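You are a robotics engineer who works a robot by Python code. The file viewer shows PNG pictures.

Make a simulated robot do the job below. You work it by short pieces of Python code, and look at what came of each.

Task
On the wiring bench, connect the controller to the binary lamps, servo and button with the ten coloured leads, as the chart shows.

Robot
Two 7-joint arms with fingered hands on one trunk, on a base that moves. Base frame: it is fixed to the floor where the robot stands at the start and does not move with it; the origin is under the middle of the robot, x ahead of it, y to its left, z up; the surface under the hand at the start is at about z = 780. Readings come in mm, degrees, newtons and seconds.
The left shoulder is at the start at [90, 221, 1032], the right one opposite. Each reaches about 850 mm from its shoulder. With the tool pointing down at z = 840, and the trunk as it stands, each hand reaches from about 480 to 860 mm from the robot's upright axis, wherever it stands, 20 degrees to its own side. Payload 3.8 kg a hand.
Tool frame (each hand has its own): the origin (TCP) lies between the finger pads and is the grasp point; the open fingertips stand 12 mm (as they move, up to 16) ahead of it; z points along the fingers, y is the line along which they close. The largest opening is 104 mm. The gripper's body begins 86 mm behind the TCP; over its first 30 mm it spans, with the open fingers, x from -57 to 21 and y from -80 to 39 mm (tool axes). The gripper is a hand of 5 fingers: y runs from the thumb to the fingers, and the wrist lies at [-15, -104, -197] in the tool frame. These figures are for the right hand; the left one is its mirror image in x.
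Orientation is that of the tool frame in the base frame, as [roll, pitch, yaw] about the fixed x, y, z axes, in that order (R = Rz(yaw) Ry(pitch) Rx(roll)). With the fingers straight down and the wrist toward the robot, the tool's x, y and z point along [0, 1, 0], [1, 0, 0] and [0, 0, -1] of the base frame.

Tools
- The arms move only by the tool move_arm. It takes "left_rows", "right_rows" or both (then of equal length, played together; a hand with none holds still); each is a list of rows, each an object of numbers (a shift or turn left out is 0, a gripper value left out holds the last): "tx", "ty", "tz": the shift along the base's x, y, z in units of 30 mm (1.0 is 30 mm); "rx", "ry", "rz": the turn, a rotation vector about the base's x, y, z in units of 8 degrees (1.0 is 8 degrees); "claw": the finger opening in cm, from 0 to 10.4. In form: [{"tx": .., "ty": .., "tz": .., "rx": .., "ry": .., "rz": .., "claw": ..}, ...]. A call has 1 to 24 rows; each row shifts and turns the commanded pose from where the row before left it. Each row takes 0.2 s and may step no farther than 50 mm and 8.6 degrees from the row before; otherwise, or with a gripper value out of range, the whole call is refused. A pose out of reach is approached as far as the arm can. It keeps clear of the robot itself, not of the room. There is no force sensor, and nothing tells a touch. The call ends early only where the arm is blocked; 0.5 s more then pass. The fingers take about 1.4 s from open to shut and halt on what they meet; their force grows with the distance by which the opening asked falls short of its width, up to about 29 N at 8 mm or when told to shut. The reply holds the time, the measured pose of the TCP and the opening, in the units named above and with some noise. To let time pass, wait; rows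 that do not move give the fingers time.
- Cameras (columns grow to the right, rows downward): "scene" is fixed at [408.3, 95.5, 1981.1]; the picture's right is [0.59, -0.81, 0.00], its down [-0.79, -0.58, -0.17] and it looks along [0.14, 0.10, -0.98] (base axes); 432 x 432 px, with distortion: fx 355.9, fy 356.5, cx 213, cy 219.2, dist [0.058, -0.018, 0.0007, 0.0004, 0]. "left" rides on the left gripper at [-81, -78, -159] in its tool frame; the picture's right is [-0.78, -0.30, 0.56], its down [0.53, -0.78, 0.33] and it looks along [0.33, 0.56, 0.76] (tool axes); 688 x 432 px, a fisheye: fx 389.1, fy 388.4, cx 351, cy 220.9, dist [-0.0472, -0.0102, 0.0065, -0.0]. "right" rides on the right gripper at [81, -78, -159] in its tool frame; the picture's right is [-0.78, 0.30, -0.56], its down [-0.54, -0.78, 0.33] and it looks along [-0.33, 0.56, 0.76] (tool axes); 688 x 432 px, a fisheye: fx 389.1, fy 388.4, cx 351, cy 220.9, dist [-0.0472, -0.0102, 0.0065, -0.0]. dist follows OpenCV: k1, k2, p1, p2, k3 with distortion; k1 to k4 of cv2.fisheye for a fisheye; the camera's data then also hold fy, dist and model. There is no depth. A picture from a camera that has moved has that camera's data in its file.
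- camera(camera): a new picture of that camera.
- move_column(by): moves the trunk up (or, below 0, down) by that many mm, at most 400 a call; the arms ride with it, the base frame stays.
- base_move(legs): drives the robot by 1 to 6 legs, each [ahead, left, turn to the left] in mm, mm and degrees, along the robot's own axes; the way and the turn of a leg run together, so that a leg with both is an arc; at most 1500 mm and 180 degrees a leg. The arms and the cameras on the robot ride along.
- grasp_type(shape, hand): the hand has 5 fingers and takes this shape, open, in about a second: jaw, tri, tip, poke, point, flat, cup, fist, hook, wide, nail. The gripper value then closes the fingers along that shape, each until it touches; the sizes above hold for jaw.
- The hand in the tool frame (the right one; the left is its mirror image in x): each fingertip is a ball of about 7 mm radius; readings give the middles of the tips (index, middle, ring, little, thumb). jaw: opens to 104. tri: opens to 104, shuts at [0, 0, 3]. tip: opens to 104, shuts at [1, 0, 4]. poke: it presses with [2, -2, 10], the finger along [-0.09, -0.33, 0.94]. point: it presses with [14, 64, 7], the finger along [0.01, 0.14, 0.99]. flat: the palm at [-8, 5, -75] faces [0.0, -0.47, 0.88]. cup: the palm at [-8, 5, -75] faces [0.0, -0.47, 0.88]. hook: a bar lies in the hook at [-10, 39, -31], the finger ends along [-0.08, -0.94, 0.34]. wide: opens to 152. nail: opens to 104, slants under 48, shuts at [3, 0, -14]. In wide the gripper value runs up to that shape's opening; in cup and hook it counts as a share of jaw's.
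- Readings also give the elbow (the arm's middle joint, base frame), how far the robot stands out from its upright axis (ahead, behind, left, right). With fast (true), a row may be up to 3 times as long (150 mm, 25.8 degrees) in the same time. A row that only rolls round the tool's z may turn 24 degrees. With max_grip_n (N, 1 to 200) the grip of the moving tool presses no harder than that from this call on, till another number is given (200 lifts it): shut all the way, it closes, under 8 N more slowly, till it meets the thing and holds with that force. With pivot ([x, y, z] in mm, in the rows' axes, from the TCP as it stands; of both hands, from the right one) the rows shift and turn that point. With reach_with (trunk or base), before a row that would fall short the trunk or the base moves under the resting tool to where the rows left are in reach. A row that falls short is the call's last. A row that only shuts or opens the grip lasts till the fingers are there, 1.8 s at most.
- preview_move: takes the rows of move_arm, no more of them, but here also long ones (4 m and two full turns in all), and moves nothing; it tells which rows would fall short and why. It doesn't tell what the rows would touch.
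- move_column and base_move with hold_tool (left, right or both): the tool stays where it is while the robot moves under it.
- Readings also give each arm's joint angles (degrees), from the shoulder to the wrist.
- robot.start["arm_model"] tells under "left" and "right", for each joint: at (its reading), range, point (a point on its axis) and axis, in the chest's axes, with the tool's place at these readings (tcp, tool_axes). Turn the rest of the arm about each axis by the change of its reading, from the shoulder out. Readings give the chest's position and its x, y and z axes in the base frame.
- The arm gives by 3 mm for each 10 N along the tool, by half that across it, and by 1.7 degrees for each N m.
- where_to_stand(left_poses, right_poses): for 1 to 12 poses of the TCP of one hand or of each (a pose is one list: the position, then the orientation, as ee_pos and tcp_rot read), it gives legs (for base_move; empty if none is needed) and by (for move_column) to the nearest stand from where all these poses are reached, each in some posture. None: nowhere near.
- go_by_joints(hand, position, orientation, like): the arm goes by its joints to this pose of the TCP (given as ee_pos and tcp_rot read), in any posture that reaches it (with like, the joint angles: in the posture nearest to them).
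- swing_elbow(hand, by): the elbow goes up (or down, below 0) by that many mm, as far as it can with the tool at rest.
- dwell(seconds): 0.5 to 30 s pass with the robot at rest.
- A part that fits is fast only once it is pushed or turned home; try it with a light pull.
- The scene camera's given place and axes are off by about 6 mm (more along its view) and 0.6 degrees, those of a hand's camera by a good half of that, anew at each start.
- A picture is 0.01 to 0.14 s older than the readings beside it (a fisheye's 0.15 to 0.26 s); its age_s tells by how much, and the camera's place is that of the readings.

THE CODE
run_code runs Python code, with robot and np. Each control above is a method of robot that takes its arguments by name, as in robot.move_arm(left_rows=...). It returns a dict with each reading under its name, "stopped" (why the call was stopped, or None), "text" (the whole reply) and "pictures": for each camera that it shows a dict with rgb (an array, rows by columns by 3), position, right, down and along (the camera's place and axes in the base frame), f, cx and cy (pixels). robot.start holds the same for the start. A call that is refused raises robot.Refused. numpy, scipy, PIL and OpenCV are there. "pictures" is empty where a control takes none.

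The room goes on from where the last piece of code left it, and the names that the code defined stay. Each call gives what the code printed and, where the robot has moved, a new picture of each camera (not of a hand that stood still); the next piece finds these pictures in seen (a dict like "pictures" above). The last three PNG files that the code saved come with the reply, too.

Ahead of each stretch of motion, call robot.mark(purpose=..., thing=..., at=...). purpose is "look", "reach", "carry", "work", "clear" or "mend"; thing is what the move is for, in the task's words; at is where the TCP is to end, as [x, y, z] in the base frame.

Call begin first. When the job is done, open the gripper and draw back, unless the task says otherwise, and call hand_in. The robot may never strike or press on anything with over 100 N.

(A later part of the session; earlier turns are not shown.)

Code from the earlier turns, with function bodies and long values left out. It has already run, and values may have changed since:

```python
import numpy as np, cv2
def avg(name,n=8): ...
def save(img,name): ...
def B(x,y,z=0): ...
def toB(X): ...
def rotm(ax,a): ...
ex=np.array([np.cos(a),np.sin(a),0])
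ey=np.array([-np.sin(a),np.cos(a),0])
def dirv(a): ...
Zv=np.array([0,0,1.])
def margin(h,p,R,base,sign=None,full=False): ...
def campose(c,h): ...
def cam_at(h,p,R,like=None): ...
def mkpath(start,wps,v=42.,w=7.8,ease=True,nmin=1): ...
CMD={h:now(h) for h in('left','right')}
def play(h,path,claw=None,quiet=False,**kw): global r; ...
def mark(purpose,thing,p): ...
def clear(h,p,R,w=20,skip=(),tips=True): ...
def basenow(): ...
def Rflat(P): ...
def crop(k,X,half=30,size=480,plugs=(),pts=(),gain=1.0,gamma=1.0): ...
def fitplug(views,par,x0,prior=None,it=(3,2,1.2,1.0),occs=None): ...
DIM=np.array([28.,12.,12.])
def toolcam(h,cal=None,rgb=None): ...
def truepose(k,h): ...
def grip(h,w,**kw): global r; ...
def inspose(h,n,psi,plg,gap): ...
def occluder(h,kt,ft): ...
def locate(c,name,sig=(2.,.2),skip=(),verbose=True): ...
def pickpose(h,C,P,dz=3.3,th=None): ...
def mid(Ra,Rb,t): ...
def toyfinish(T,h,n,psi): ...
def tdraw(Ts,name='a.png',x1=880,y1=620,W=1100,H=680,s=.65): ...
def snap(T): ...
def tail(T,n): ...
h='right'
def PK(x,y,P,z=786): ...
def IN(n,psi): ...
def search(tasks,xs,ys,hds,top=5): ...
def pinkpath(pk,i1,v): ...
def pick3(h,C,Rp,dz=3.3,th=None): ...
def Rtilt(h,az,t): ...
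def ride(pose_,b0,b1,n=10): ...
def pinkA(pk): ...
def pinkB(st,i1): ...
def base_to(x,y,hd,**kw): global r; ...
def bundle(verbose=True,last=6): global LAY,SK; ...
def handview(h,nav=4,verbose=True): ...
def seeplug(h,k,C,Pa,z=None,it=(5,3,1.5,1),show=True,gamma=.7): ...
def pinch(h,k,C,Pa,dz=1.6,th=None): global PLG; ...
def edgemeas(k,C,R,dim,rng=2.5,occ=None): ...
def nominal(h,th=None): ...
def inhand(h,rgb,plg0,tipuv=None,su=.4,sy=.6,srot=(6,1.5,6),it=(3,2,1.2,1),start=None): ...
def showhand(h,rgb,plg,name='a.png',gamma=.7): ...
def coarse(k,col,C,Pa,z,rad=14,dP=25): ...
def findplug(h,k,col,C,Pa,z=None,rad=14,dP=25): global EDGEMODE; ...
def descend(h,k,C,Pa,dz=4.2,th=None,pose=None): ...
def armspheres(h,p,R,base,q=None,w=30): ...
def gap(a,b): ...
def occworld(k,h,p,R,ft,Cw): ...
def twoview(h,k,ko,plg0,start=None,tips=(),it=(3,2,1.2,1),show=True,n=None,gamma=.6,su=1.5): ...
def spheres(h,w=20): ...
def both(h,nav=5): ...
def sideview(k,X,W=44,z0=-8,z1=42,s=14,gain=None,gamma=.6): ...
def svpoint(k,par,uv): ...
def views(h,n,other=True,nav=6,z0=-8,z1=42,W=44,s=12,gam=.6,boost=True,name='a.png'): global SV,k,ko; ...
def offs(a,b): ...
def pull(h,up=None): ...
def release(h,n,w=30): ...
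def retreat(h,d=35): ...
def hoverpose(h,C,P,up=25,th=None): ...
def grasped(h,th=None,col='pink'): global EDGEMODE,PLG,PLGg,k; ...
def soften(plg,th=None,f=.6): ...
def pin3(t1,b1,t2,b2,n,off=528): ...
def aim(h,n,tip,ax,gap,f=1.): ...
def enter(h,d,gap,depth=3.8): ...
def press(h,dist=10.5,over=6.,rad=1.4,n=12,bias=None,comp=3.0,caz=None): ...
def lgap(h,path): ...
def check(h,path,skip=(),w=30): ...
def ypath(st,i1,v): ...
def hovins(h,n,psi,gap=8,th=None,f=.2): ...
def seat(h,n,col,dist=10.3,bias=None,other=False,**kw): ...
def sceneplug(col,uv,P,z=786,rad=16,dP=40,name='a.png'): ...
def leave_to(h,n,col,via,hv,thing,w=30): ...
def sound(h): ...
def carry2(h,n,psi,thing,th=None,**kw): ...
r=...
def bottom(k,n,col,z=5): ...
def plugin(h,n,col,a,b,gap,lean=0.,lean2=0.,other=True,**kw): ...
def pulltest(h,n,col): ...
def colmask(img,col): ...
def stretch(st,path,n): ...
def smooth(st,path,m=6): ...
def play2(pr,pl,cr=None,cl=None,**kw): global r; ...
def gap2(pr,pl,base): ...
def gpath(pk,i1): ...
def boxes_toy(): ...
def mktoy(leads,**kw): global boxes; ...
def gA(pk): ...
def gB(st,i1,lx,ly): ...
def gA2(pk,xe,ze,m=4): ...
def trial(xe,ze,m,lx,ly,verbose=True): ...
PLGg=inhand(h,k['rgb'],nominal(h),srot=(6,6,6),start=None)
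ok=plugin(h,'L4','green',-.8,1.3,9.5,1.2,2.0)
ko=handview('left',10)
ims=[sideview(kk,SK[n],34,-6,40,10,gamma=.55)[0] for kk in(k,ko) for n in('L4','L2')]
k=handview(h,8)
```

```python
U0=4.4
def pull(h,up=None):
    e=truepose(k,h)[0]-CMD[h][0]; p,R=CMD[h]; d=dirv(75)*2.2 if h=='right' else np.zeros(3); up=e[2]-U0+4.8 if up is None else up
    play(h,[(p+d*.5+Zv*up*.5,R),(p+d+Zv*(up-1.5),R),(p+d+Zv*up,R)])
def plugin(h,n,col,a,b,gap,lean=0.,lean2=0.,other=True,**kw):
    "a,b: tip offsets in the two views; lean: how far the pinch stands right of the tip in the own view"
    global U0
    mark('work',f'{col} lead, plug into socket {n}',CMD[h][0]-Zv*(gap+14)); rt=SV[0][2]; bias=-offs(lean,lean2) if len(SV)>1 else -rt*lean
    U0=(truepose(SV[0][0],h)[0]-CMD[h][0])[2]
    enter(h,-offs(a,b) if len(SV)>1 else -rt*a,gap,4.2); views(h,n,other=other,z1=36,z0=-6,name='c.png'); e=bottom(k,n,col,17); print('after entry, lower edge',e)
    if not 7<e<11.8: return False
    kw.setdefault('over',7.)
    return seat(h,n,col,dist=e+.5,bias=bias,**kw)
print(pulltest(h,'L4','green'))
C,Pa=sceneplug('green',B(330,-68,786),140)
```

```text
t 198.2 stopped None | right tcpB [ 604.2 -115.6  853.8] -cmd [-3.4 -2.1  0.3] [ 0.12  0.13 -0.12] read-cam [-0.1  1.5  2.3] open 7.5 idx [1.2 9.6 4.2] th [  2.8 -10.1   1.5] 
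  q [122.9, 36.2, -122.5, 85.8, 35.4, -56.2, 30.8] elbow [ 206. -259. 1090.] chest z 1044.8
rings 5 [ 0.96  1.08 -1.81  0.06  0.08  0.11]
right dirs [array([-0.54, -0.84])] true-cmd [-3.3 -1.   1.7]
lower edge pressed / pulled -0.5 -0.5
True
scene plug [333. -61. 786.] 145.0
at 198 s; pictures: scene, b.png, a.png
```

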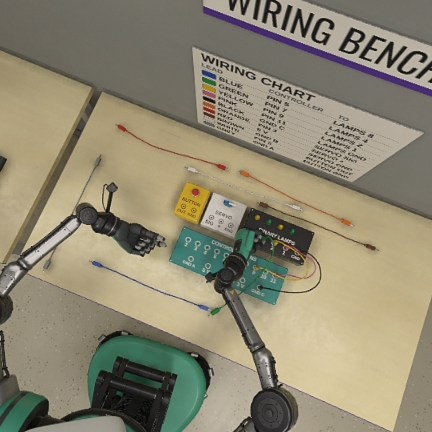

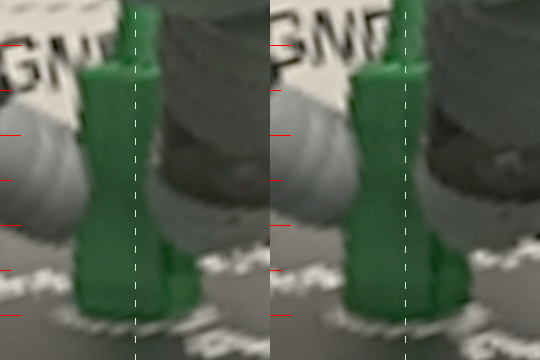

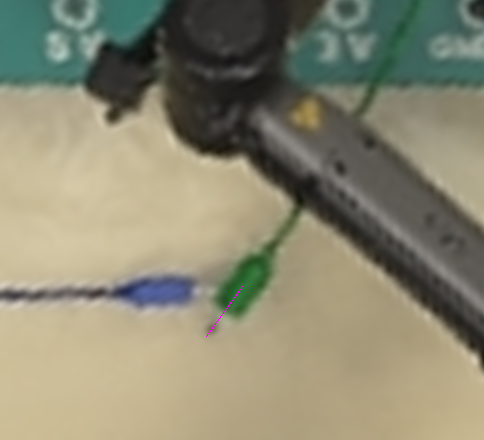

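```python
C,Pa=B(329,-64,786),142
hv=hoverpose(h,C,Pa,26)
if leave_to(h,'L4','green',[(B(470,-15,925),.15),(B(360,-35,885),.65)],hv,'green lead, free plug'):
    k=handview(h); C,Pa=findplug(h,k,'green',C,Pa); print(toB(C),Pa)
```

```text
rows 16 clear (22.4, 'lamps', 0, 0) other arm 91 margin 25
every row is in reach
t 200.0 stopped None | right tcpB [ 604.7 -116.8  858.1] -cmd [-2.8 -3.3  4.6] [ 0.05 -0.03 -0.2 ] read-cam [ 0.6 -0.2 -1.8] open 30.4 idx [ 0.7 22.   4.9] th [ -0.2 -22.5   3.5] 
  q [122.9, 36.2, -122.5, 85.6, 35.5, -56.2, 30.7] elbow [ 206. -259. 1090.] chest z 1045.0
t 203.7 stopped None | right tcpB [325.2 -78.1 820.4] -cmd [-4.  -5.4  2.7] [-0.2  -0.08 -0.21] read-cam [1.6 0.9 1. ] open 30.4 idx [ 0.7 22.   4.9] th [ -0.2 -22.5   3.5] 
  q [110.1, 74.6, -104.2, 102.9, 137.0, -57.5, -24.7] elbow [  78. -393. 1033.] chest z 1044.6
rings 15 [-1.55 -0.48 -1.79  0.06  0.2   0.11]
plug [333.5 -59.  146.6] [0.1  0.08 0.61] 0.45 74
[333.49310255 -59.03347647 786.        ] 146.63635859503862
at 204 s; pictures: scene, right, a.png
```

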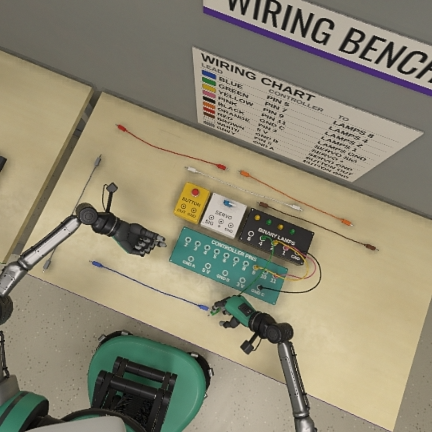

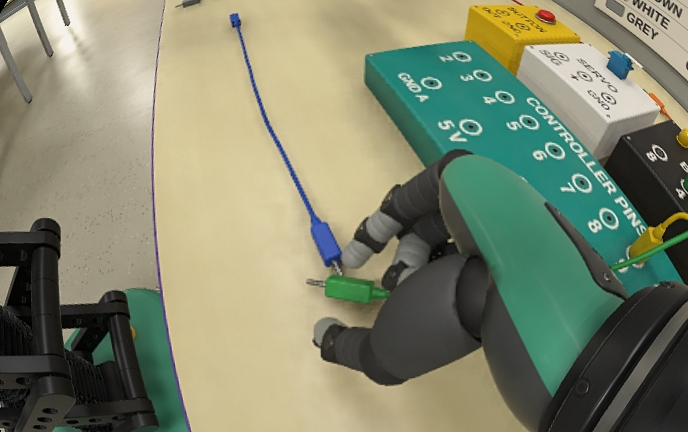

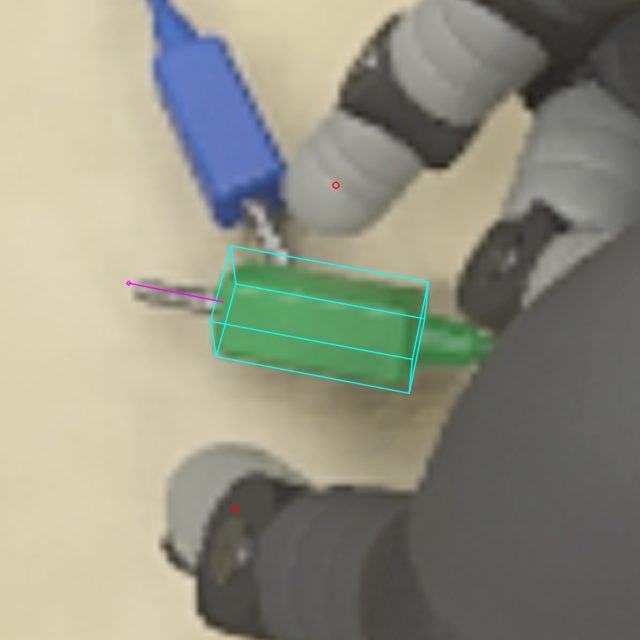

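```python
k=handview(h,8); ft=np.array(r[h+'_fingertips']); occ=occluder(h,toolcam(h),ft)
ims=[]
for x0 in([333,-60.5,152],[332,-61,156]):
    x,sd,e,n=fitplug([k],lambda x:(B(x[0],x[1],786),Rflat(x[2]),DIM),x0,it=(1.5,1,1,.8),occs=[occ]); print(x.round(1),sd.round(2),round(e,2),n)
    ims.append(crop(k,B(x[0],x[1],786),36,640,plugs=[(B(x[0],x[1],786),Rflat(x[2]))],gamma=.7))
ims[1]=crop(k,B(x[0],x[1],786),36,640,gamma=.7)
save(np.hstack(ims),'a.png')
Cb,Pb=seeplug(h,k,B(331,-25,786),272,it=(2.5,1.5,1,1),show=False)
```

```text
rings 15 [-1.55 -0.48 -1.79  0.06  0.2   0.11]
[333. -60. 147.] [0.12 0.1  0.74] 0.55 74
[333. -60. 147.] [0.11 0.1  0.75] 0.48 74
plug [331.7 -23.2 271.7] [0.06 0.17 0.51] 0.27 58
at 204 s; pictures: a.png
```

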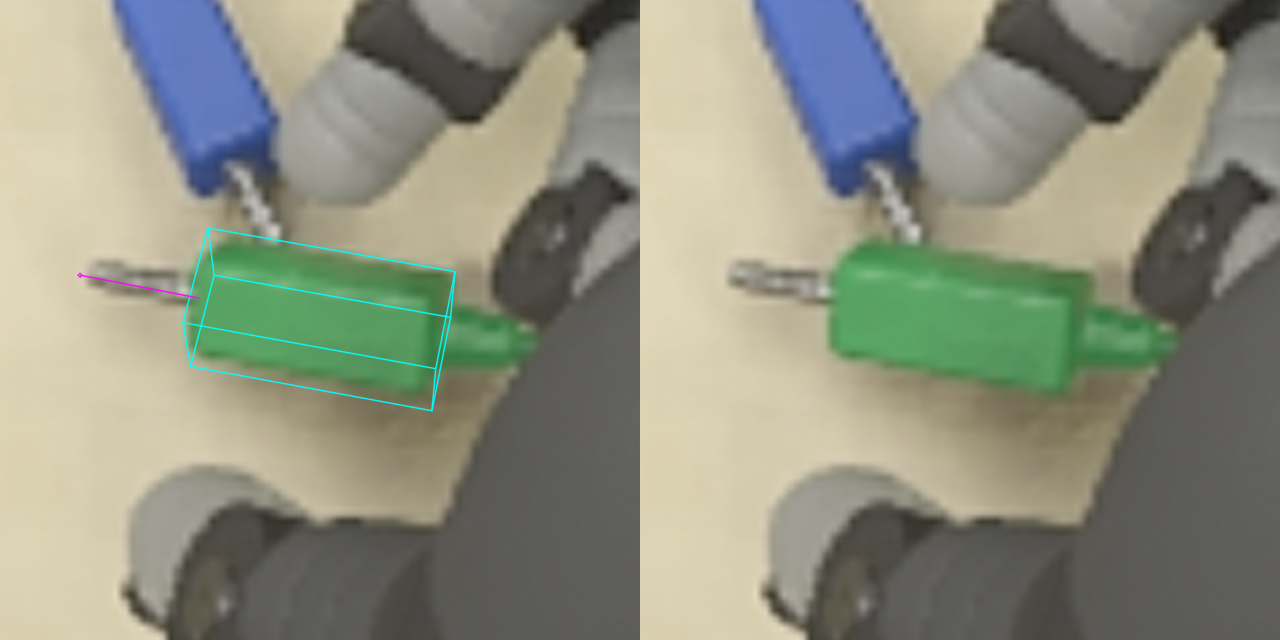

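```python
def Rfull(P,roll,pitch): return Rflat(P)@rotm([0,1,0],np.radians(pitch))@rotm([1,0,0],np.radians(roll))
def zrest(roll,pitch): a=np.radians(roll); return 780+6*(abs(np.cos(a))+abs(np.sin(a)))-.8*abs(np.sin(2*a))+13*abs(np.sin(np.radians(pitch)))
def par6(x): return (B(x[0],x[1],zrest(x[3],x[4])),Rfull(x[2],x[3],x[4]),DIM)
ims=[]
for r0 in(-35,35):
    x,sd,e,n=fitplug([k],lambda x:par6([*x,0]),[332.5,-60.5,147,r0],it=(1.5,1,1,.8),occs=[occ]); print(x.round(1),sd.round(2),round(e,2),n)
    P_=par6([*x,0]); ims.append(crop(k,P_[0],36,640,plugs=[P_[:2]],gamma=.7))
save(np.hstack(ims),'a.png')
print(toB(k['position']), toB(Rflat(147).T))
ko=handview('left',10); save(crop(ko,B(332,-60,786),50,640,gamma=.7),'b.png')
```

```text
[333.3 -60.3 146.9 -36.7] [0.13 0.09 0.38 0.61] 0.16 69
[333.3 -60.3 146.9  53.3] [0.13 0.09 0.38 0.61] 0.16 69
[ 299.84223661 -153.17608634  998.18858217] [[-0.83867057  0.54463904  0.        ]
 [-0.54463904 -0.83867057  0.        ]
 [ 0.          0.          1.        ]]
rings 17 [-1.12 -0.56  1.25 -0.07 -0.07 -0.21]
at 204 s; pictures: a.png, b.png
```

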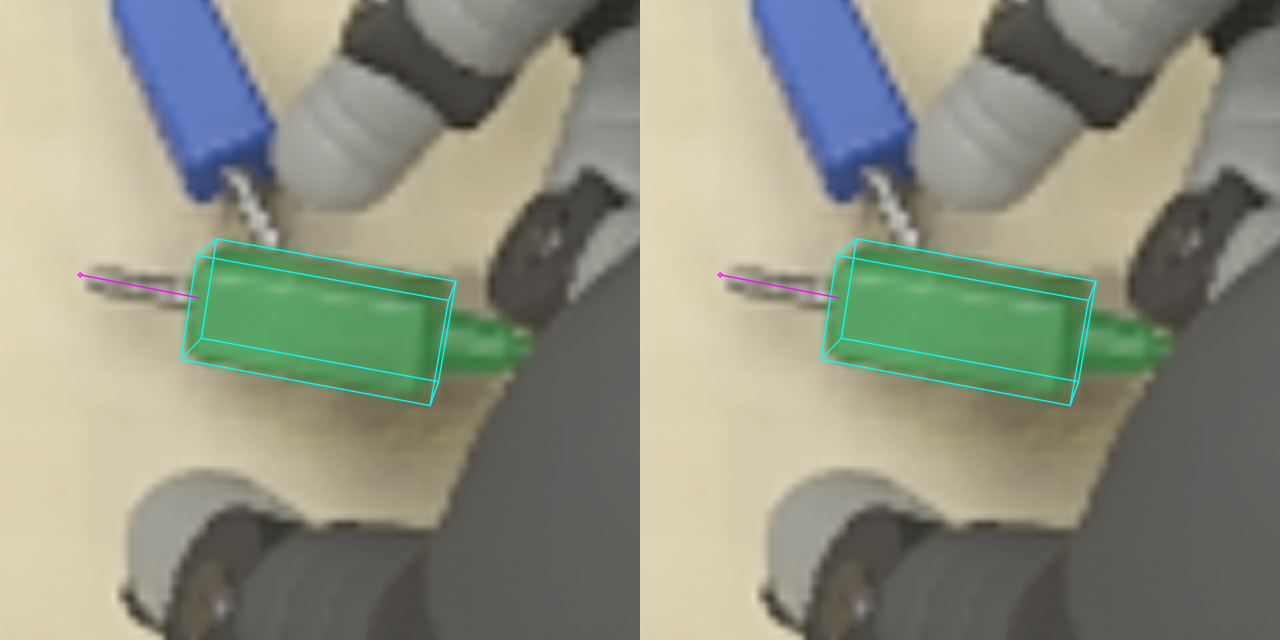

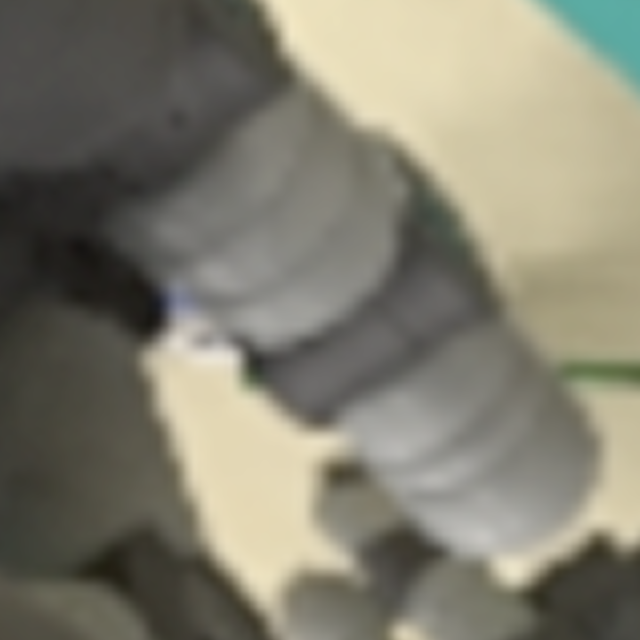

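```python
def rolled(pose_,Pa,a):
    "turn the pinch about the plug's axis; a>0 lifts the index side"
    p,R=pose_; c=p+R@np.array([.7,-.5,2.6]); Q=rotm(dirv(Pa),np.radians(a))
    if (Q@R[:,1])[2]*a<0: Q=Q.T
    return c+Q@(p-c),Q@R
C,Pa=B(333.3,-60.3,786),146.9
ps=rolled(pickpose(h,C,Pa,4.3),Pa,8); print(clear(h,*ps,30),[(ps[0]+ps[1]@ft[i])[2].round(1) for i in(0,4)])
descend(h,k,C,Pa,pose=ps); grip(h,0,max_grip_n=20); grasped(h,None,'green'); sound(h)
```

```text
[(-0.4, 'table', 5), (6.9, 'ctrl', 17), (35.0, 'plugGC', 21)] [np.float64(791.6), np.float64(786.0)]
t 205.2 stopped None | right tcpB [339.8 -64.4 794.9] -cmd [-1.4 -4.1  6.1] [-0.21  0.44 -0.23] read-cam [ 1.   0.3 -1.1] open 30.6 idx [ 0.7 22.   4.9] th [  2.2 -23.2   2.4] 
  q [103.4, 69.5, -103.8, 95.8, 147.0, -56.0, -42.1] elbow [ 103. -379. 1023.] chest z 1046.2
t 206.6 stopped None | right tcpB [338.8 -64.7 791.2] -cmd [-2.4 -4.4  2.3] [-0.13  0.4  -0.16] read-cam [1.7 0.1 1.3] open 10.9 idx [0.4 6.8 1.9] th [  2.1 -13.6   2.3] 
  q [103.2, 69.6, -103.8, 95.9, 147.0, -55.8, -42.3] elbow [ 100. -380. 1022.] chest z 1046.0
rings 13 [-0.74 -1.42 -1.15 -0.06  0.    0.25]
inhand [-0.5  1.4 -0.  -8.9  0.1  1. ] res 0.12 29
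plug [334.2 -60.3 785.9] tips z 791.4 789.3
sound True [-1.7 20.4 -0.4]
at 207 s; pictures: scene, right, a.png
```

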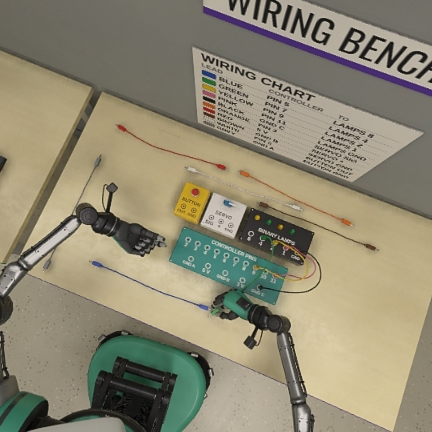

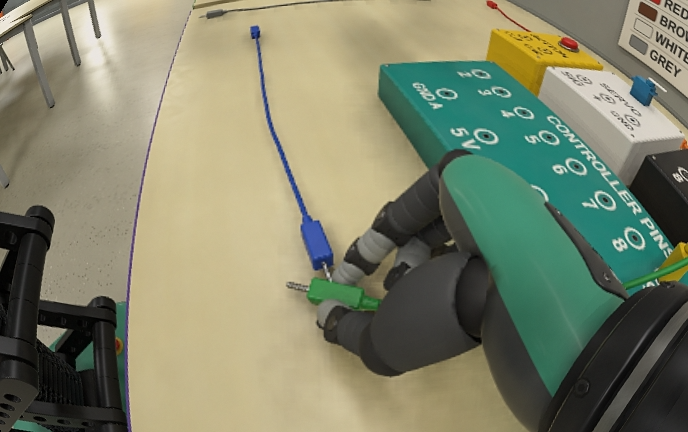

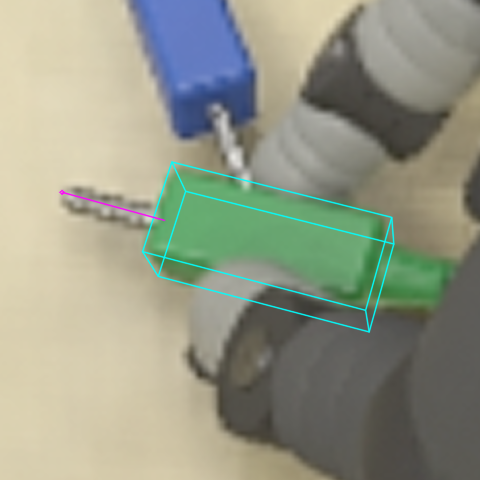

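```python
print(toB(truepose(k,h)[0]-CMD[h][0]).round(1))
OFFC={'right':B(-2.4,-2.8,4.),'left':np.zeros(3)}
def hovins(h,n,psi,gap=8,th=None,f=.2):
    p,R=inspose(h,n,psi,soften(PLGg,th,f),gap); return p-OFFC[h],R
carry2(h,'7',145,'green lead, plug to PIN 7')
```

```text
[-2.  -1.8  2.9]
rows 12 clear (27.6, 'ctrl', 0, 11) other arm 132 margin 27
every row is in reach
t 210.2 stopped None | right tcpB [507.9 -59.3 856.1] -cmd [-3.1 -3.7  3.1] [ 0.25 -0.19 -0.09] read-cam [1.3 2.2 0.8] open 8.3 idx [0.3 8.4 3.7] th [  4.2 -13.9   1.6] 
  q [118.9, 54.0, -112.3, 114.1, 26.3, -53.7, 21.2] elbow [ 159. -330. 1065.] chest z 1042.9
rings 9 [ 2.05  1.04 -1.3   0.03  0.09  0.17]
rings 17 [-1.29 -0.11  1.17 -0.04 -0.07 -0.2 ]
right dirs [array([-0.22, -0.98]), array([-1.  ,  0.08])] true-cmd [-2.4 -2.2  4.1]
at 210 s; pictures: scene, right, a.png
```

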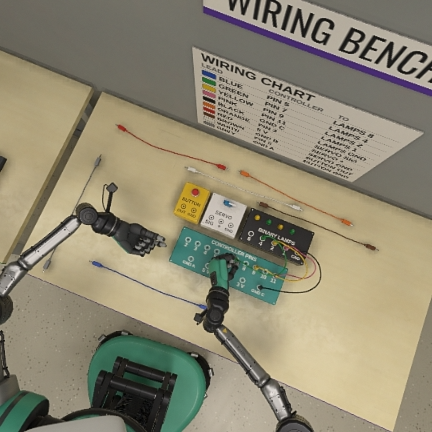

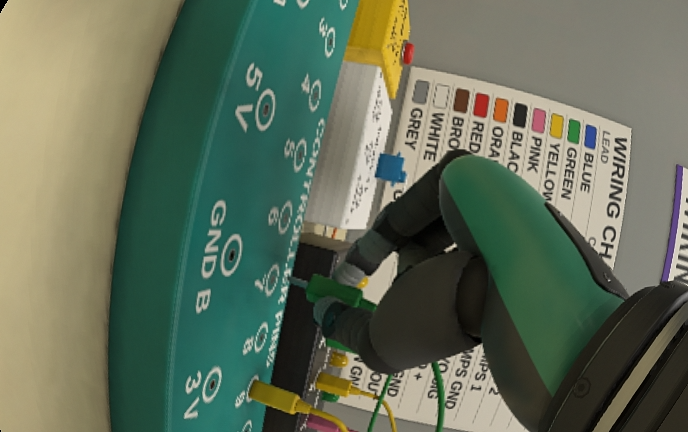

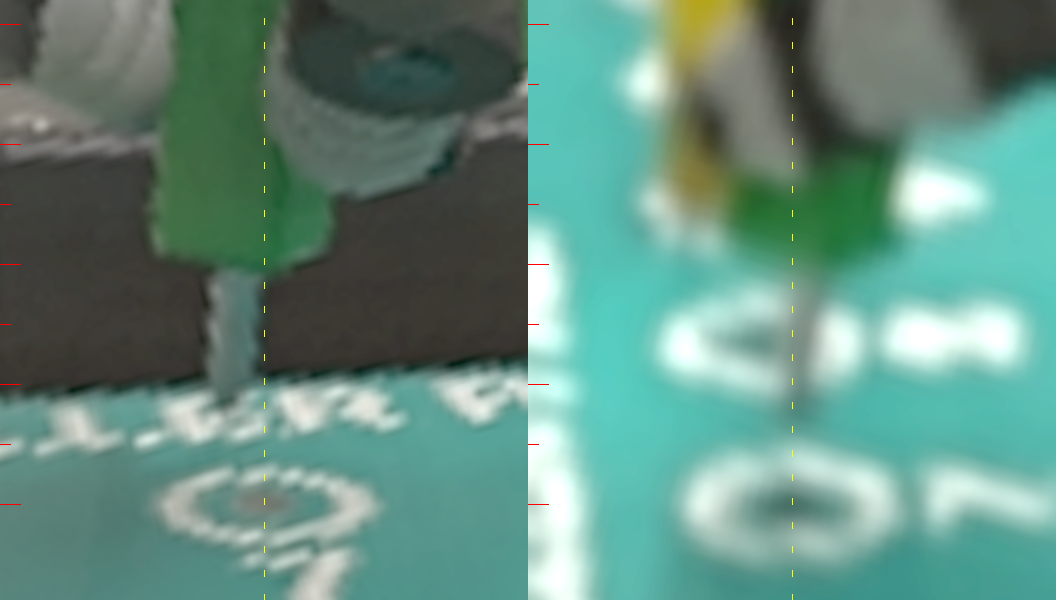

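```python
ok=plugin(h,'7','green',-3.2,.6,7.4,1.9,1.8); print('seated',ok)
```

```text
t 211.7 stopped None | right tcpB [508.3 -61.7 845.8] -cmd [-3.1 -2.7  4.4] [ 0.3   0.01 -0.06] read-cam [ 2.2  0.2 -0.5] open 10.0 idx [0.3 8.4 3.7] th [  4.2 -13.9   1.6] 
  q [117.4, 54.3, -112.5, 113.8, 24.4, -52.9, 22.1] elbow [ 159. -331. 1058.] chest z 1042.9
rings 8 [ 1.69  1.53 -0.84 -0.    0.21  0.17]
rings 15 [-1.41 -0.4   1.1  -0.07 -0.06 -0.21]
right dirs [array([-0.2 , -0.98]), array([-1.  ,  0.08])] true-cmd [-2.  -2.3  4.9]
after entry, lower edge 9.8
t 214.5 stopped None | right tcpB [509.5 -61.3 832. ] -cmd [-2.9 -1.   7.9] [ 0.16 -0.41  0.17] read-cam [ 0.5 -0.5  0.7] open 8.2 idx [0.3 8.4 3.7] th [  1.  -12.3   1.2] 
  q [117.3, 53.7, -114.4, 113.4, 21.7, -52.3, 24.6] elbow [ 160. -333. 1055.] chest z 1041.9
rings 8 [ 5.09  1.22 -1.95  0.03  0.34  0.23]
right dirs [array([-0.21, -0.98])] true-cmd [-2.3 -0.1 10.4]
lower edge 0.6
seated False
at 215 s; pictures: scene, right, c.png, b.png
```

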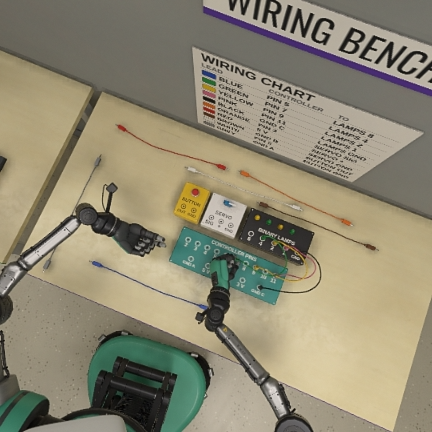

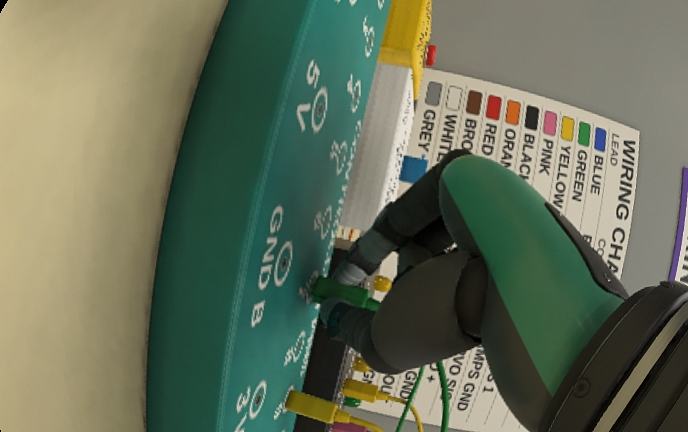

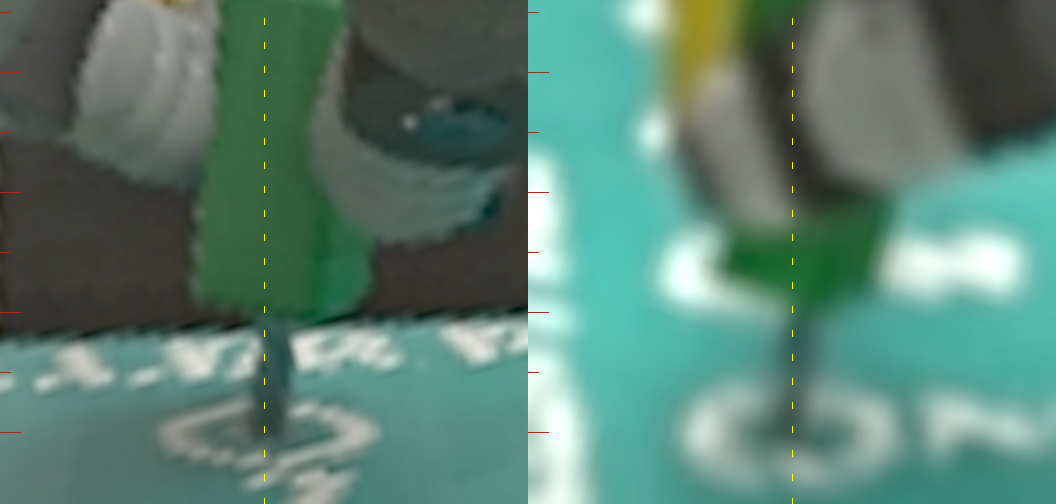

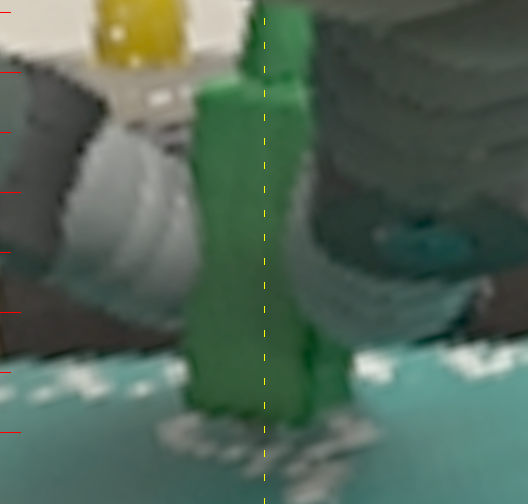

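```python
mark('work','green lead, plug into socket 7',CMD[h][0]-Zv*2)
press(h,dist=1.6,over=1.2,rad=1.5,n=8,comp=.8); k=handview(h,8)
e=bottom(k,'7','green'); print(e,bottom(k,'9','yellow'),toB(truepose(k,h)[0]-CMD[h][0]).round(1))
save(np.hstack([sideview(k,SK[n],34,-6,40,10,gamma=.55)[0] for n in('7','9')]),'a.png')
if e<-.4: print(pulltest(h,'7','green'))
```

```text
t 216.3 stopped None | right tcpB [508.1 -62.1 832.2] -cmd [-4.  -1.1 10.9] [ 0.2  -0.55  0.14] read-cam [2.1 0.4 1.3] open 7.8 idx [1.3 8.4 3.9] th [  1.5 -12.1   1.7] 
  q [117.0, 54.0, -114.3, 113.5, 21.2, -52.2, 24.8] elbow [ 161. -331. 1052.] chest z 1041.9
rings 7 [ 4.2   0.55 -1.88  0.06  0.45  0.2 ]
-0.9 0.0 [-2.9  0.5 11.2]
t 217.2 stopped None | right tcpB [508.9 -63.1 833.1] -cmd [-3.9 -4.2 -0.1] [ 0.19  0.3  -0.06] read-cam [3.2 1.1 1.7] open 7.4 idx [2.  8.1 4.2] th [  3.5 -12.2   1.5] 
  q [117.6, 53.8, -113.9, 113.4, 23.2, -52.5, 23.5] elbow [ 161. -327. 1054.] chest z 1041.5
rings 8 [ 0.43  0.62 -0.93  0.1   0.23  0.16]
right dirs [array([-0.21, -0.98])] true-cmd [-2.6 -2.1  1.2]
lower edge pressed / pulled -0.9 -0.7
True
at 217 s; pictures: scene, a.png, b.png
```

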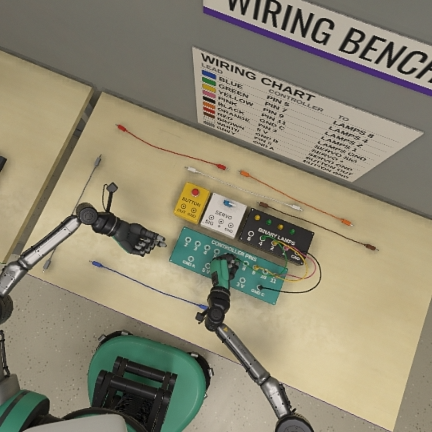

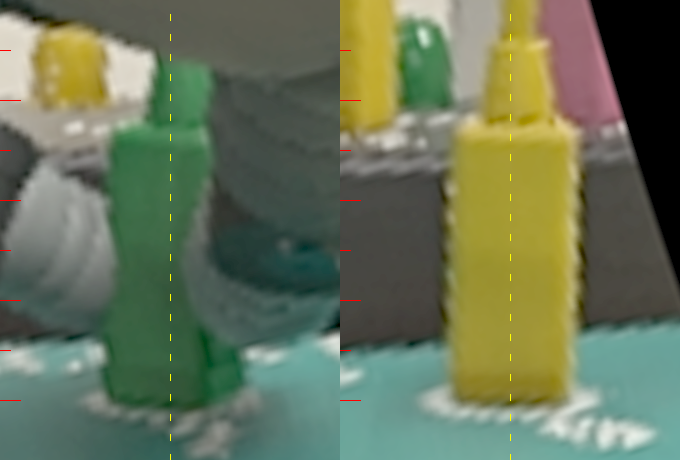

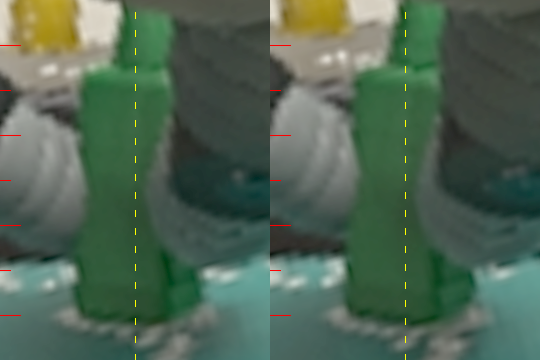

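```python
def plugin(h,n,col,a,b,gap,lean=0.,lean2=0.,other=True,**kw):
    "a,b: tip offsets in the two views; lean: how far the pinch stands right of the tip in the own view"
    global U0
    mark('work',f'{col} lead, plug into socket {n}',CMD[h][0]-Zv*(gap+14)); rt=SV[0][2]; bias=-offs(lean,lean2) if len(SV)>1 else -rt*lean
    U0=(truepose(SV[0][0],h)[0]-CMD[h][0])[2]
    enter(h,-offs(a,b) if len(SV)>1 else -rt*a,gap,4.2); views(h,n,other=other,z1=36,z0=-6,name='c.png'); e=bottom(k,n,col,17); print('after entry, lower edge',e)
    if not 7<e<11.8: return False
    kw={**dict(over=9.2,n_=15,comp=3.7,rad=1.5),**kw}; kw['n']=kw.pop('n_')
    press(h,dist=e+.5,bias=bias,**kw); views(h,n,other=False,name='b.png',z1=36,z0=-6); e=bottom(k,n,col); print('lower edge',e)
    return pulltest(h,n,col) if e<-.2 else False
Cl,Pl=sceneplug('blue',B(326,358,786),90,name=None); Cr,Pr=sceneplug('blue',B(331,-23,786),270,name=None)
pkb=pickpose(h,Cl,Pl,4.2); bn=basenow(); print(margin(h,*pkb,bn,-1),lgap(h,[pkb]))
PLGg=nominal(h); i1=hovins(h,'L8',126)
def btrial(wps,v=42):
    path=mkpath(pkb,wps+[(i1[0]+B(-45,25,10),i1[1]),i1],v=v); out=[]
    for kw in(dict(),dict(mu=.35,mp=.004)):
        T=mktoy({'blue':(327,358,90)},EI=1.1e-4,k0=1.1,**kw); T.wait(.3); T.grab('blueA',h,*pkb); T.run(path); toyfinish(T,h,'L8',126); out.append(tail(T,'blueB'))
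    print(len(path),[(o[0].tolist(),float(o[1])) for o in out],'gap',lgap(h,path),'margin',min(int(margin(h,p,R,bn,-1)) for p,R in path)); return snap(T)
st=pkb; M=lambda t:mid(st[1],i1[1],t)
res=[btrial([(st[0]+B(0,-5,45),st[1]),(B(400,40,905),M(.6))]),
     btrial([(st[0]+B(0,-5,45),st[1]),(B(320,150,900),M(.3)),(B(420,-20,920),M(.75))]),
     btrial([(st[0]+B(0,-5,45),st[1]),(B(300,100,990),M(.4)),(B(440,-30,950),M(.8))]),
     btrial([(st[0]+B(0,-5,45),st[1]),(B(300,100,880),M(.3)),(B(350,-60,920),M(.6)),(B(470,-30,920),M(.9))])]
tdraw(res)
```

```text
scene plug [327. 357. 786.] 90.0
scene plug [332. -22. 786.] 267.5
29.1834426056261 71
17 [([292.0, -41.0, 786.0], 164.0), ([294.0, -102.0, 786.0], 178.0)] gap 16 margin 24
18 [([315.0, -80.0, 786.0], 153.0), ([297.0, -121.0, 786.0], 178.0)] gap 37 margin 15
20 [([338.0, -38.0, 786.0], 130.0), ([325.0, -56.0, 786.0], 142.0)] gap 42 margin 15
21 [([328.0, -89.0, 786.0], 153.0), ([301.0, -146.0, 786.0], 185.0)] gap 44 margin 3
at 217 s; pictures: a.png
```

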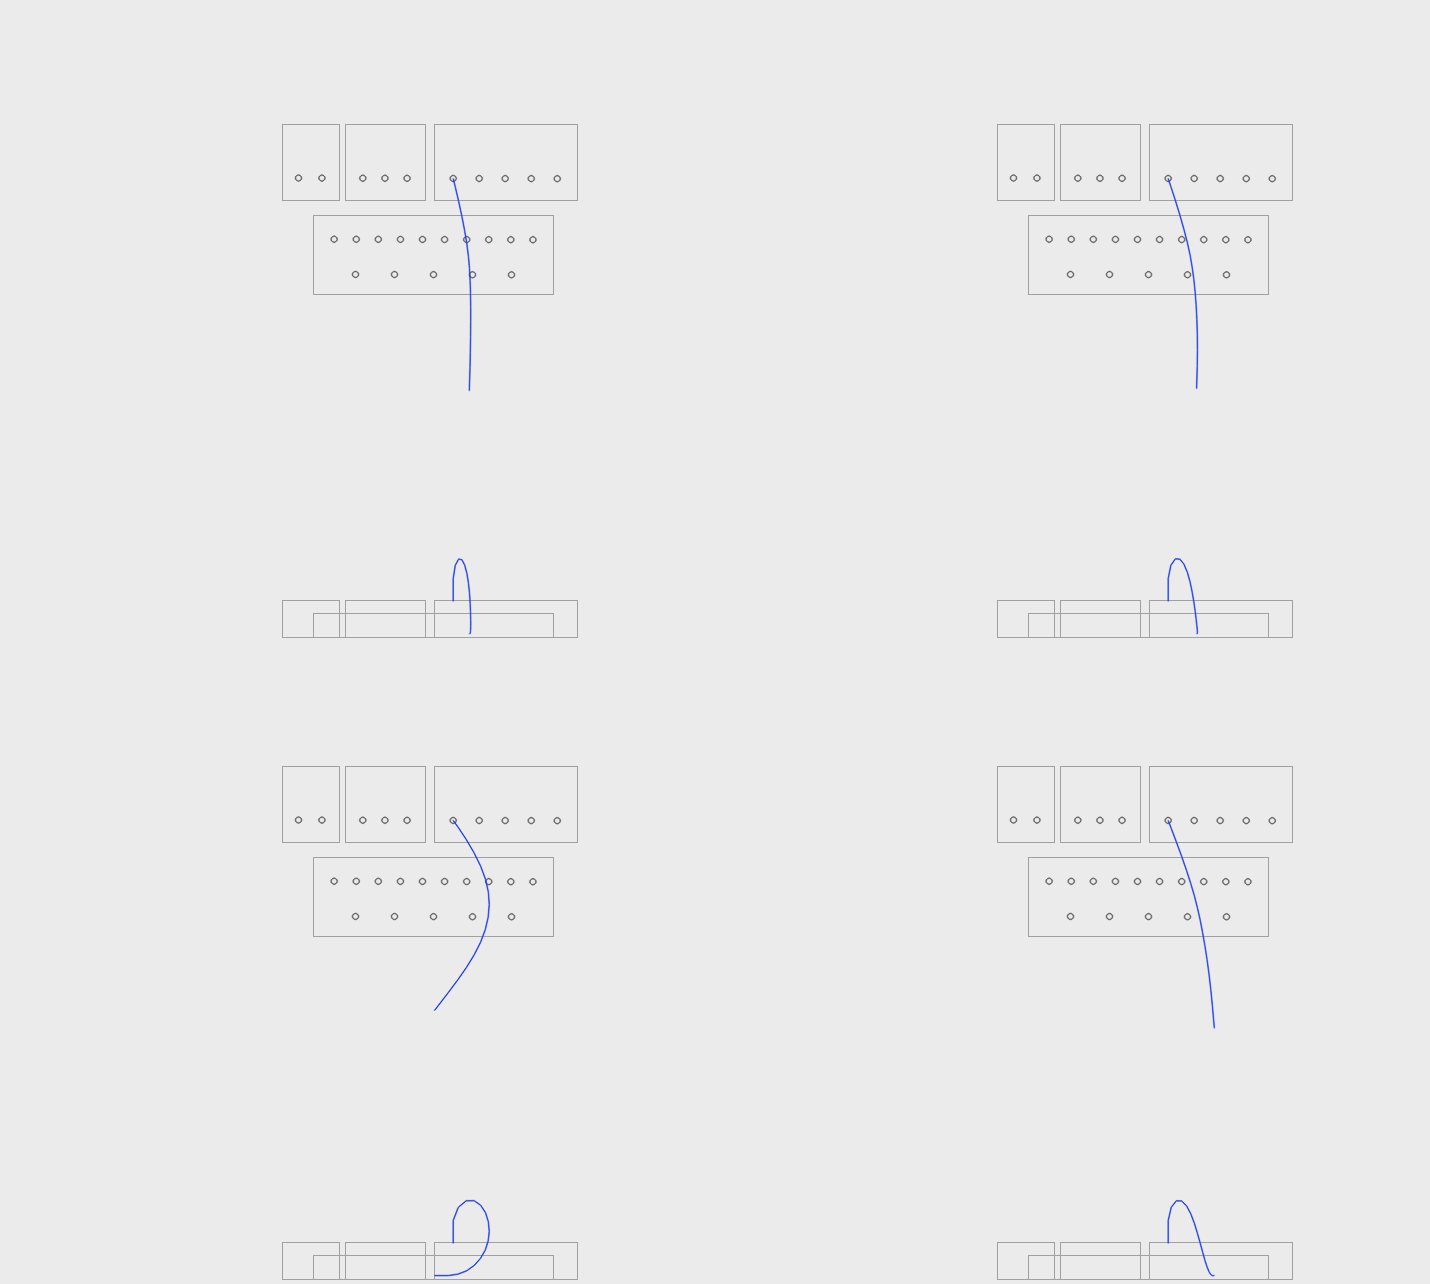

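```python
hv=hoverpose(h,Cl,Pl,26); hv=(hv[0]-OFFC[h]*.8,hv[1])
via=[(B(385,20,895),.3),(B(320,220,870),.8)]
rt=retreat(h); path=mkpath(CMD[h],[rt]+[(p,mid(rt[1],hv[1],t)) for p,t in via]+[hv]); print([lgap(h,[x]) for x in path])
if lgap(h,path)>30 and leave_to(h,'7','green',via,hv,'blue lead'):
    k=handview(h); C,Pa=findplug(h,k,'blue',Cl,Pl); print(toB(C),Pa)
```

```text
[129, 112, 107, 110, 110, 107, 100, 89, 72, 58, 50, 47, 40, 42, 49, 61, 65]
rows 17 clear (21.6, 'ctrl', 0, 0) other arm 40 margin 13
every row is in reach
t 218.7 stopped None | right tcpB [511.  -62.4 836.4] -cmd [-1.7 -3.4  3.3] [ 0.11 -0.01 -0.09] read-cam [-0.3  0.9 -0.3] open 30.6 idx [-0.2 22.4  3.7] th [  0.1 -22.8   2.6] 
  q [117.7, 53.8, -113.9, 113.4, 23.1, -52.5, 23.6] elbow [ 161. -327. 1054.] chest z 1041.7
t 222.8 stopped None | right tcpB [318.1 350.1 820.5] -cmd [-4.1 -3.6  6. ] [ 0.13  0.09 -0.07] read-cam [ 1.7 -0.5 -0.4] open 30.8 idx [-0.2 22.4  3.7] th [  0.1 -22.8   2.6] 
  q [95.3, 6.7, -90.9, 99.3, 33.0, -67.5, 120.6] elbow [ 233. -109.  978.] chest z 1044.4
rings 0 [0. 0. 0. 0. 0. 0.]
plug [328.6 357.5  90.2] [0.05 0.1  0.51] 0.46 75
[328.56689179 357.50261089 786.        ] 90.2322256535405
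at 223 s; pictures: scene, right, a.png
```

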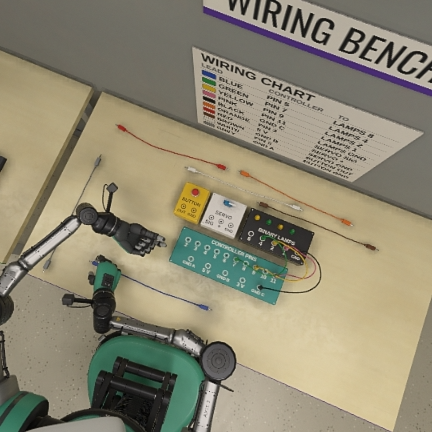

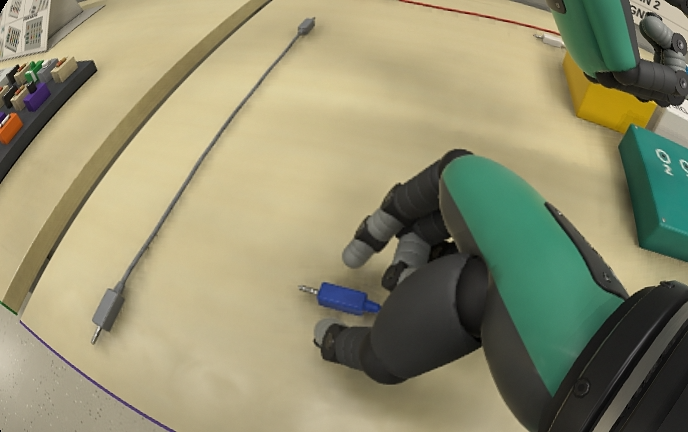

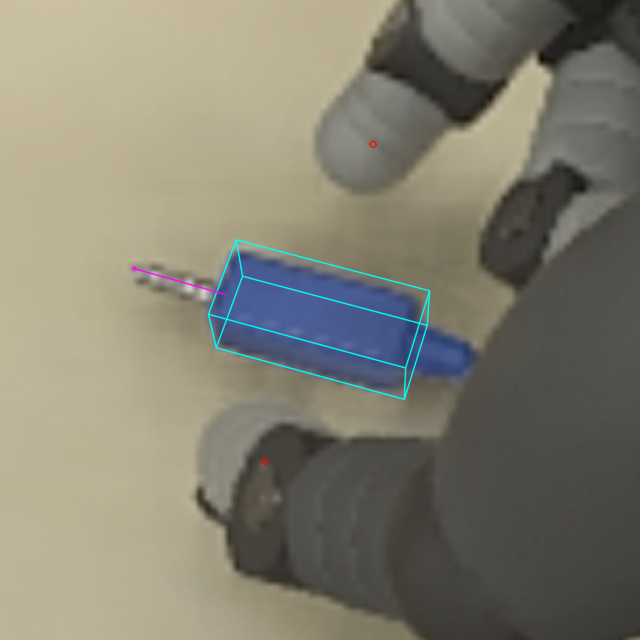

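```python
def handview(h,nav=4,verbose=True):
    "picture with the camera's pose taken half from reading, half from command (plus its standing offset), then refined on any rings"
    c=avg(h,nav); p,R=campose(c,h); c2=cam_at(h,(p+CMD[h][0]+OFFC[h])/2,mid(R,CMD[h][1],.5),c); handview.raw=c
    k=locate(c2,h,sig=(1.5,.2),verbose=False)
    if verbose: print('rings',len(locate.d),locate.e.round(2))
    return k
k=handview(h,6); C,Pa=findplug(h,k,'blue',C,Pa); print(toB(C),Pa,toB(truepose(k,h)[0]))
def fitroll(k,C,Pa,r0=0):
    ft=np.array(r[h+'_fingertips']); occ=occluder(h,toolcam(h),ft); b=toB(C); out=[]
    for r_ in(0,-30,30):
        x,sd,e,n=fitplug([k],lambda x:par6([*x,0]),[b[0],b[1],Pa,r_+.5],it=(1.5,1,1,.8),occs=[occ]); out.append((e,x)); print('  roll fit',x.round(1),round(e,2),n)
    x=min(out,key=lambda t:t[0])[1]; P_=par6([*x,0]); save(np.hstack([crop(k,P_[0],32,560,plugs=[P_[:2]],gamma=.6),crop(k,P_[0],32,560,gamma=.6)]),'b.png'); return x
x=fitroll(k,C,Pa)
```

```text
rings 0 [0. 0. 0. 0. 0. 0.]
plug [327.6 356.3  93.3] [0.07 0.13 0.53] 0.57 75
[327.6458644  356.29586164 786.        ] 93.34295267511804 [318.91425877 350.4640173  819.49325656]
  roll fit [327.5 356.3  90.7  -8.6] 0.12 71
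  roll fit [327.3 356.7  90.6 -35.3] 0.13 73
  roll fit [327.3 356.7  90.6  54.7] 0.13 73
at 223 s; pictures: a.png, b.png
```

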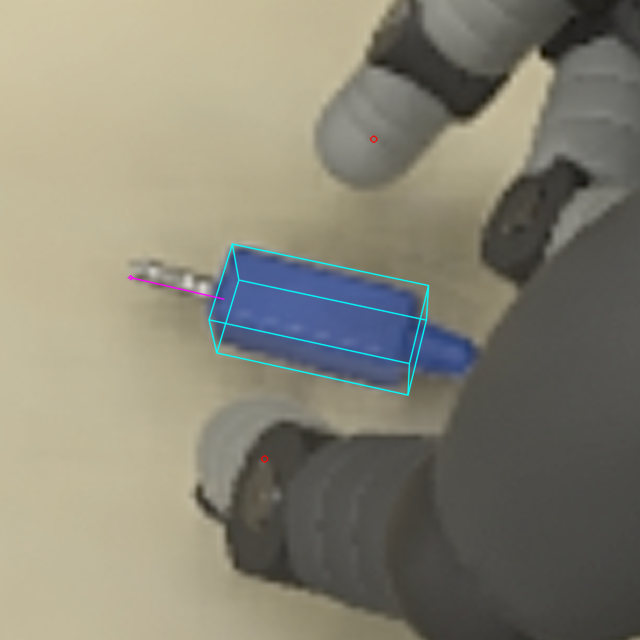

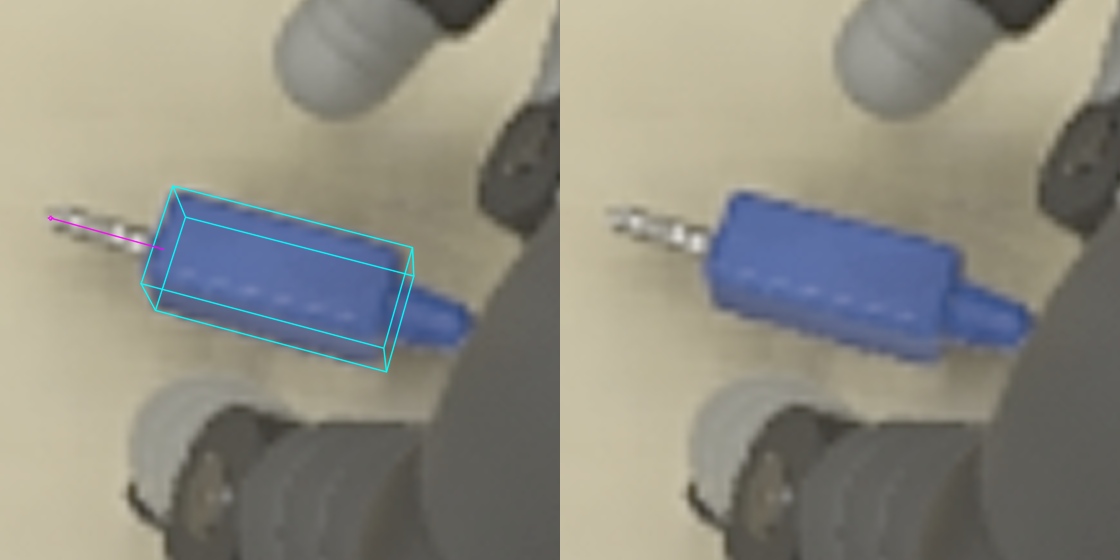

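```python
C,Pa=B(327.7,356.3,786),90.7
descend(h,k,C,Pa); grip(h,0,max_grip_n=20); grasped(h,None,'blue'); sound(h)
```

```text
t 224.0 stopped None | right tcpB [327.8 351.1 791.3] -cmd [-3.7 -2.8  4.4] [ 0.32  0.06 -0.22] read-cam [ 2.4 -0.6  1.2] open 30.8 idx [-0.2 22.4  3.7] th [  0.1 -22.8   2.6] 
  q [92.5, 6.7, -92.3, 96.3, 30.3, -63.7, 119.8] elbow [ 231. -110.  964.] chest z 1044.6
t 225.0 stopped None | right tcpB [328.2 351.1 790.9] -cmd [-3.3 -2.8  4. ] [ 0.37  0.03 -0.24] read-cam [ 2.3 -0.6  1.2] open 12.2 idx [ 1.3 14.3  3.8] th [  0.8 -14.6   2.6] 
  q [92.4, 6.7, -92.3, 96.3, 30.2, -63.6, 119.9] elbow [ 231. -110.  964.] chest z 1044.5
rings 0 [0. 0. 0. 0. 0. 0.]
inhand [  0.1   0.6  -0.  -10.6   0.1   1.3] res 0.11 58
plug [327.5 356.8 785.2] tips z 788.6 789.3
sound False [ 0.5 28.9  1.2]
at 225 s; pictures: scene, right, a.png
```

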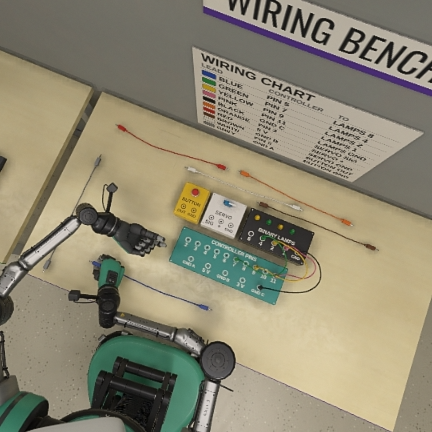

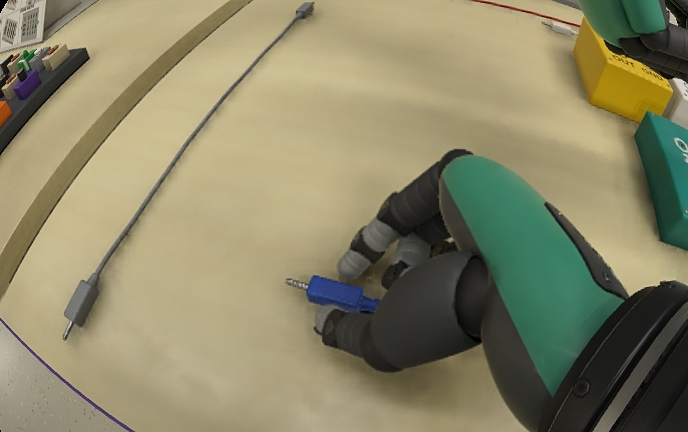

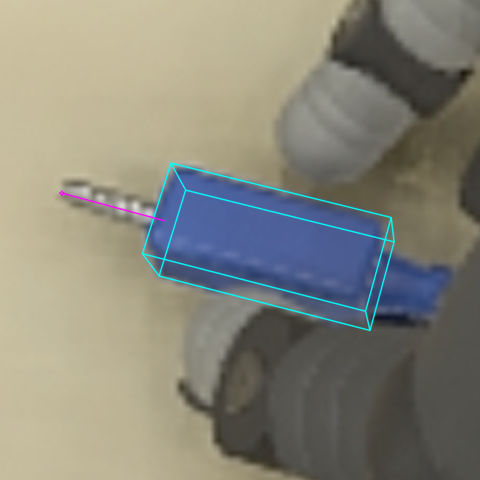

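```python
grip(h,0,max_grip_n=20); grasped(h,None,'blue'); sound(h)
```

```text
t 225.8 stopped None | right tcpB [329.2 349.3 790.5] -cmd [-2.3 -4.6  3.6] [ 0.36  0.04 -0.23] read-cam [1.  1.3 0.5] open 7.5 idx [0.9 9.  4.1] th [  1.2 -11.9   3.1] 
  q [92.4, 6.7, -92.4, 96.2, 30.1, -63.7, 119.9] elbow [ 231. -110.  964.] chest z 1044.5
rings 0 [0. 0. 0. 0. 0. 0.]
inhand [ 0.8 -0.1 -0.  -9.2  0.1  1.2] res 0.15 33
plug [328.7 356.6 785. ] tips z 787.9 788.9
sound True [-0.3 20.9  1. ]
at 226 s; pictures: scene, right, a.png
```

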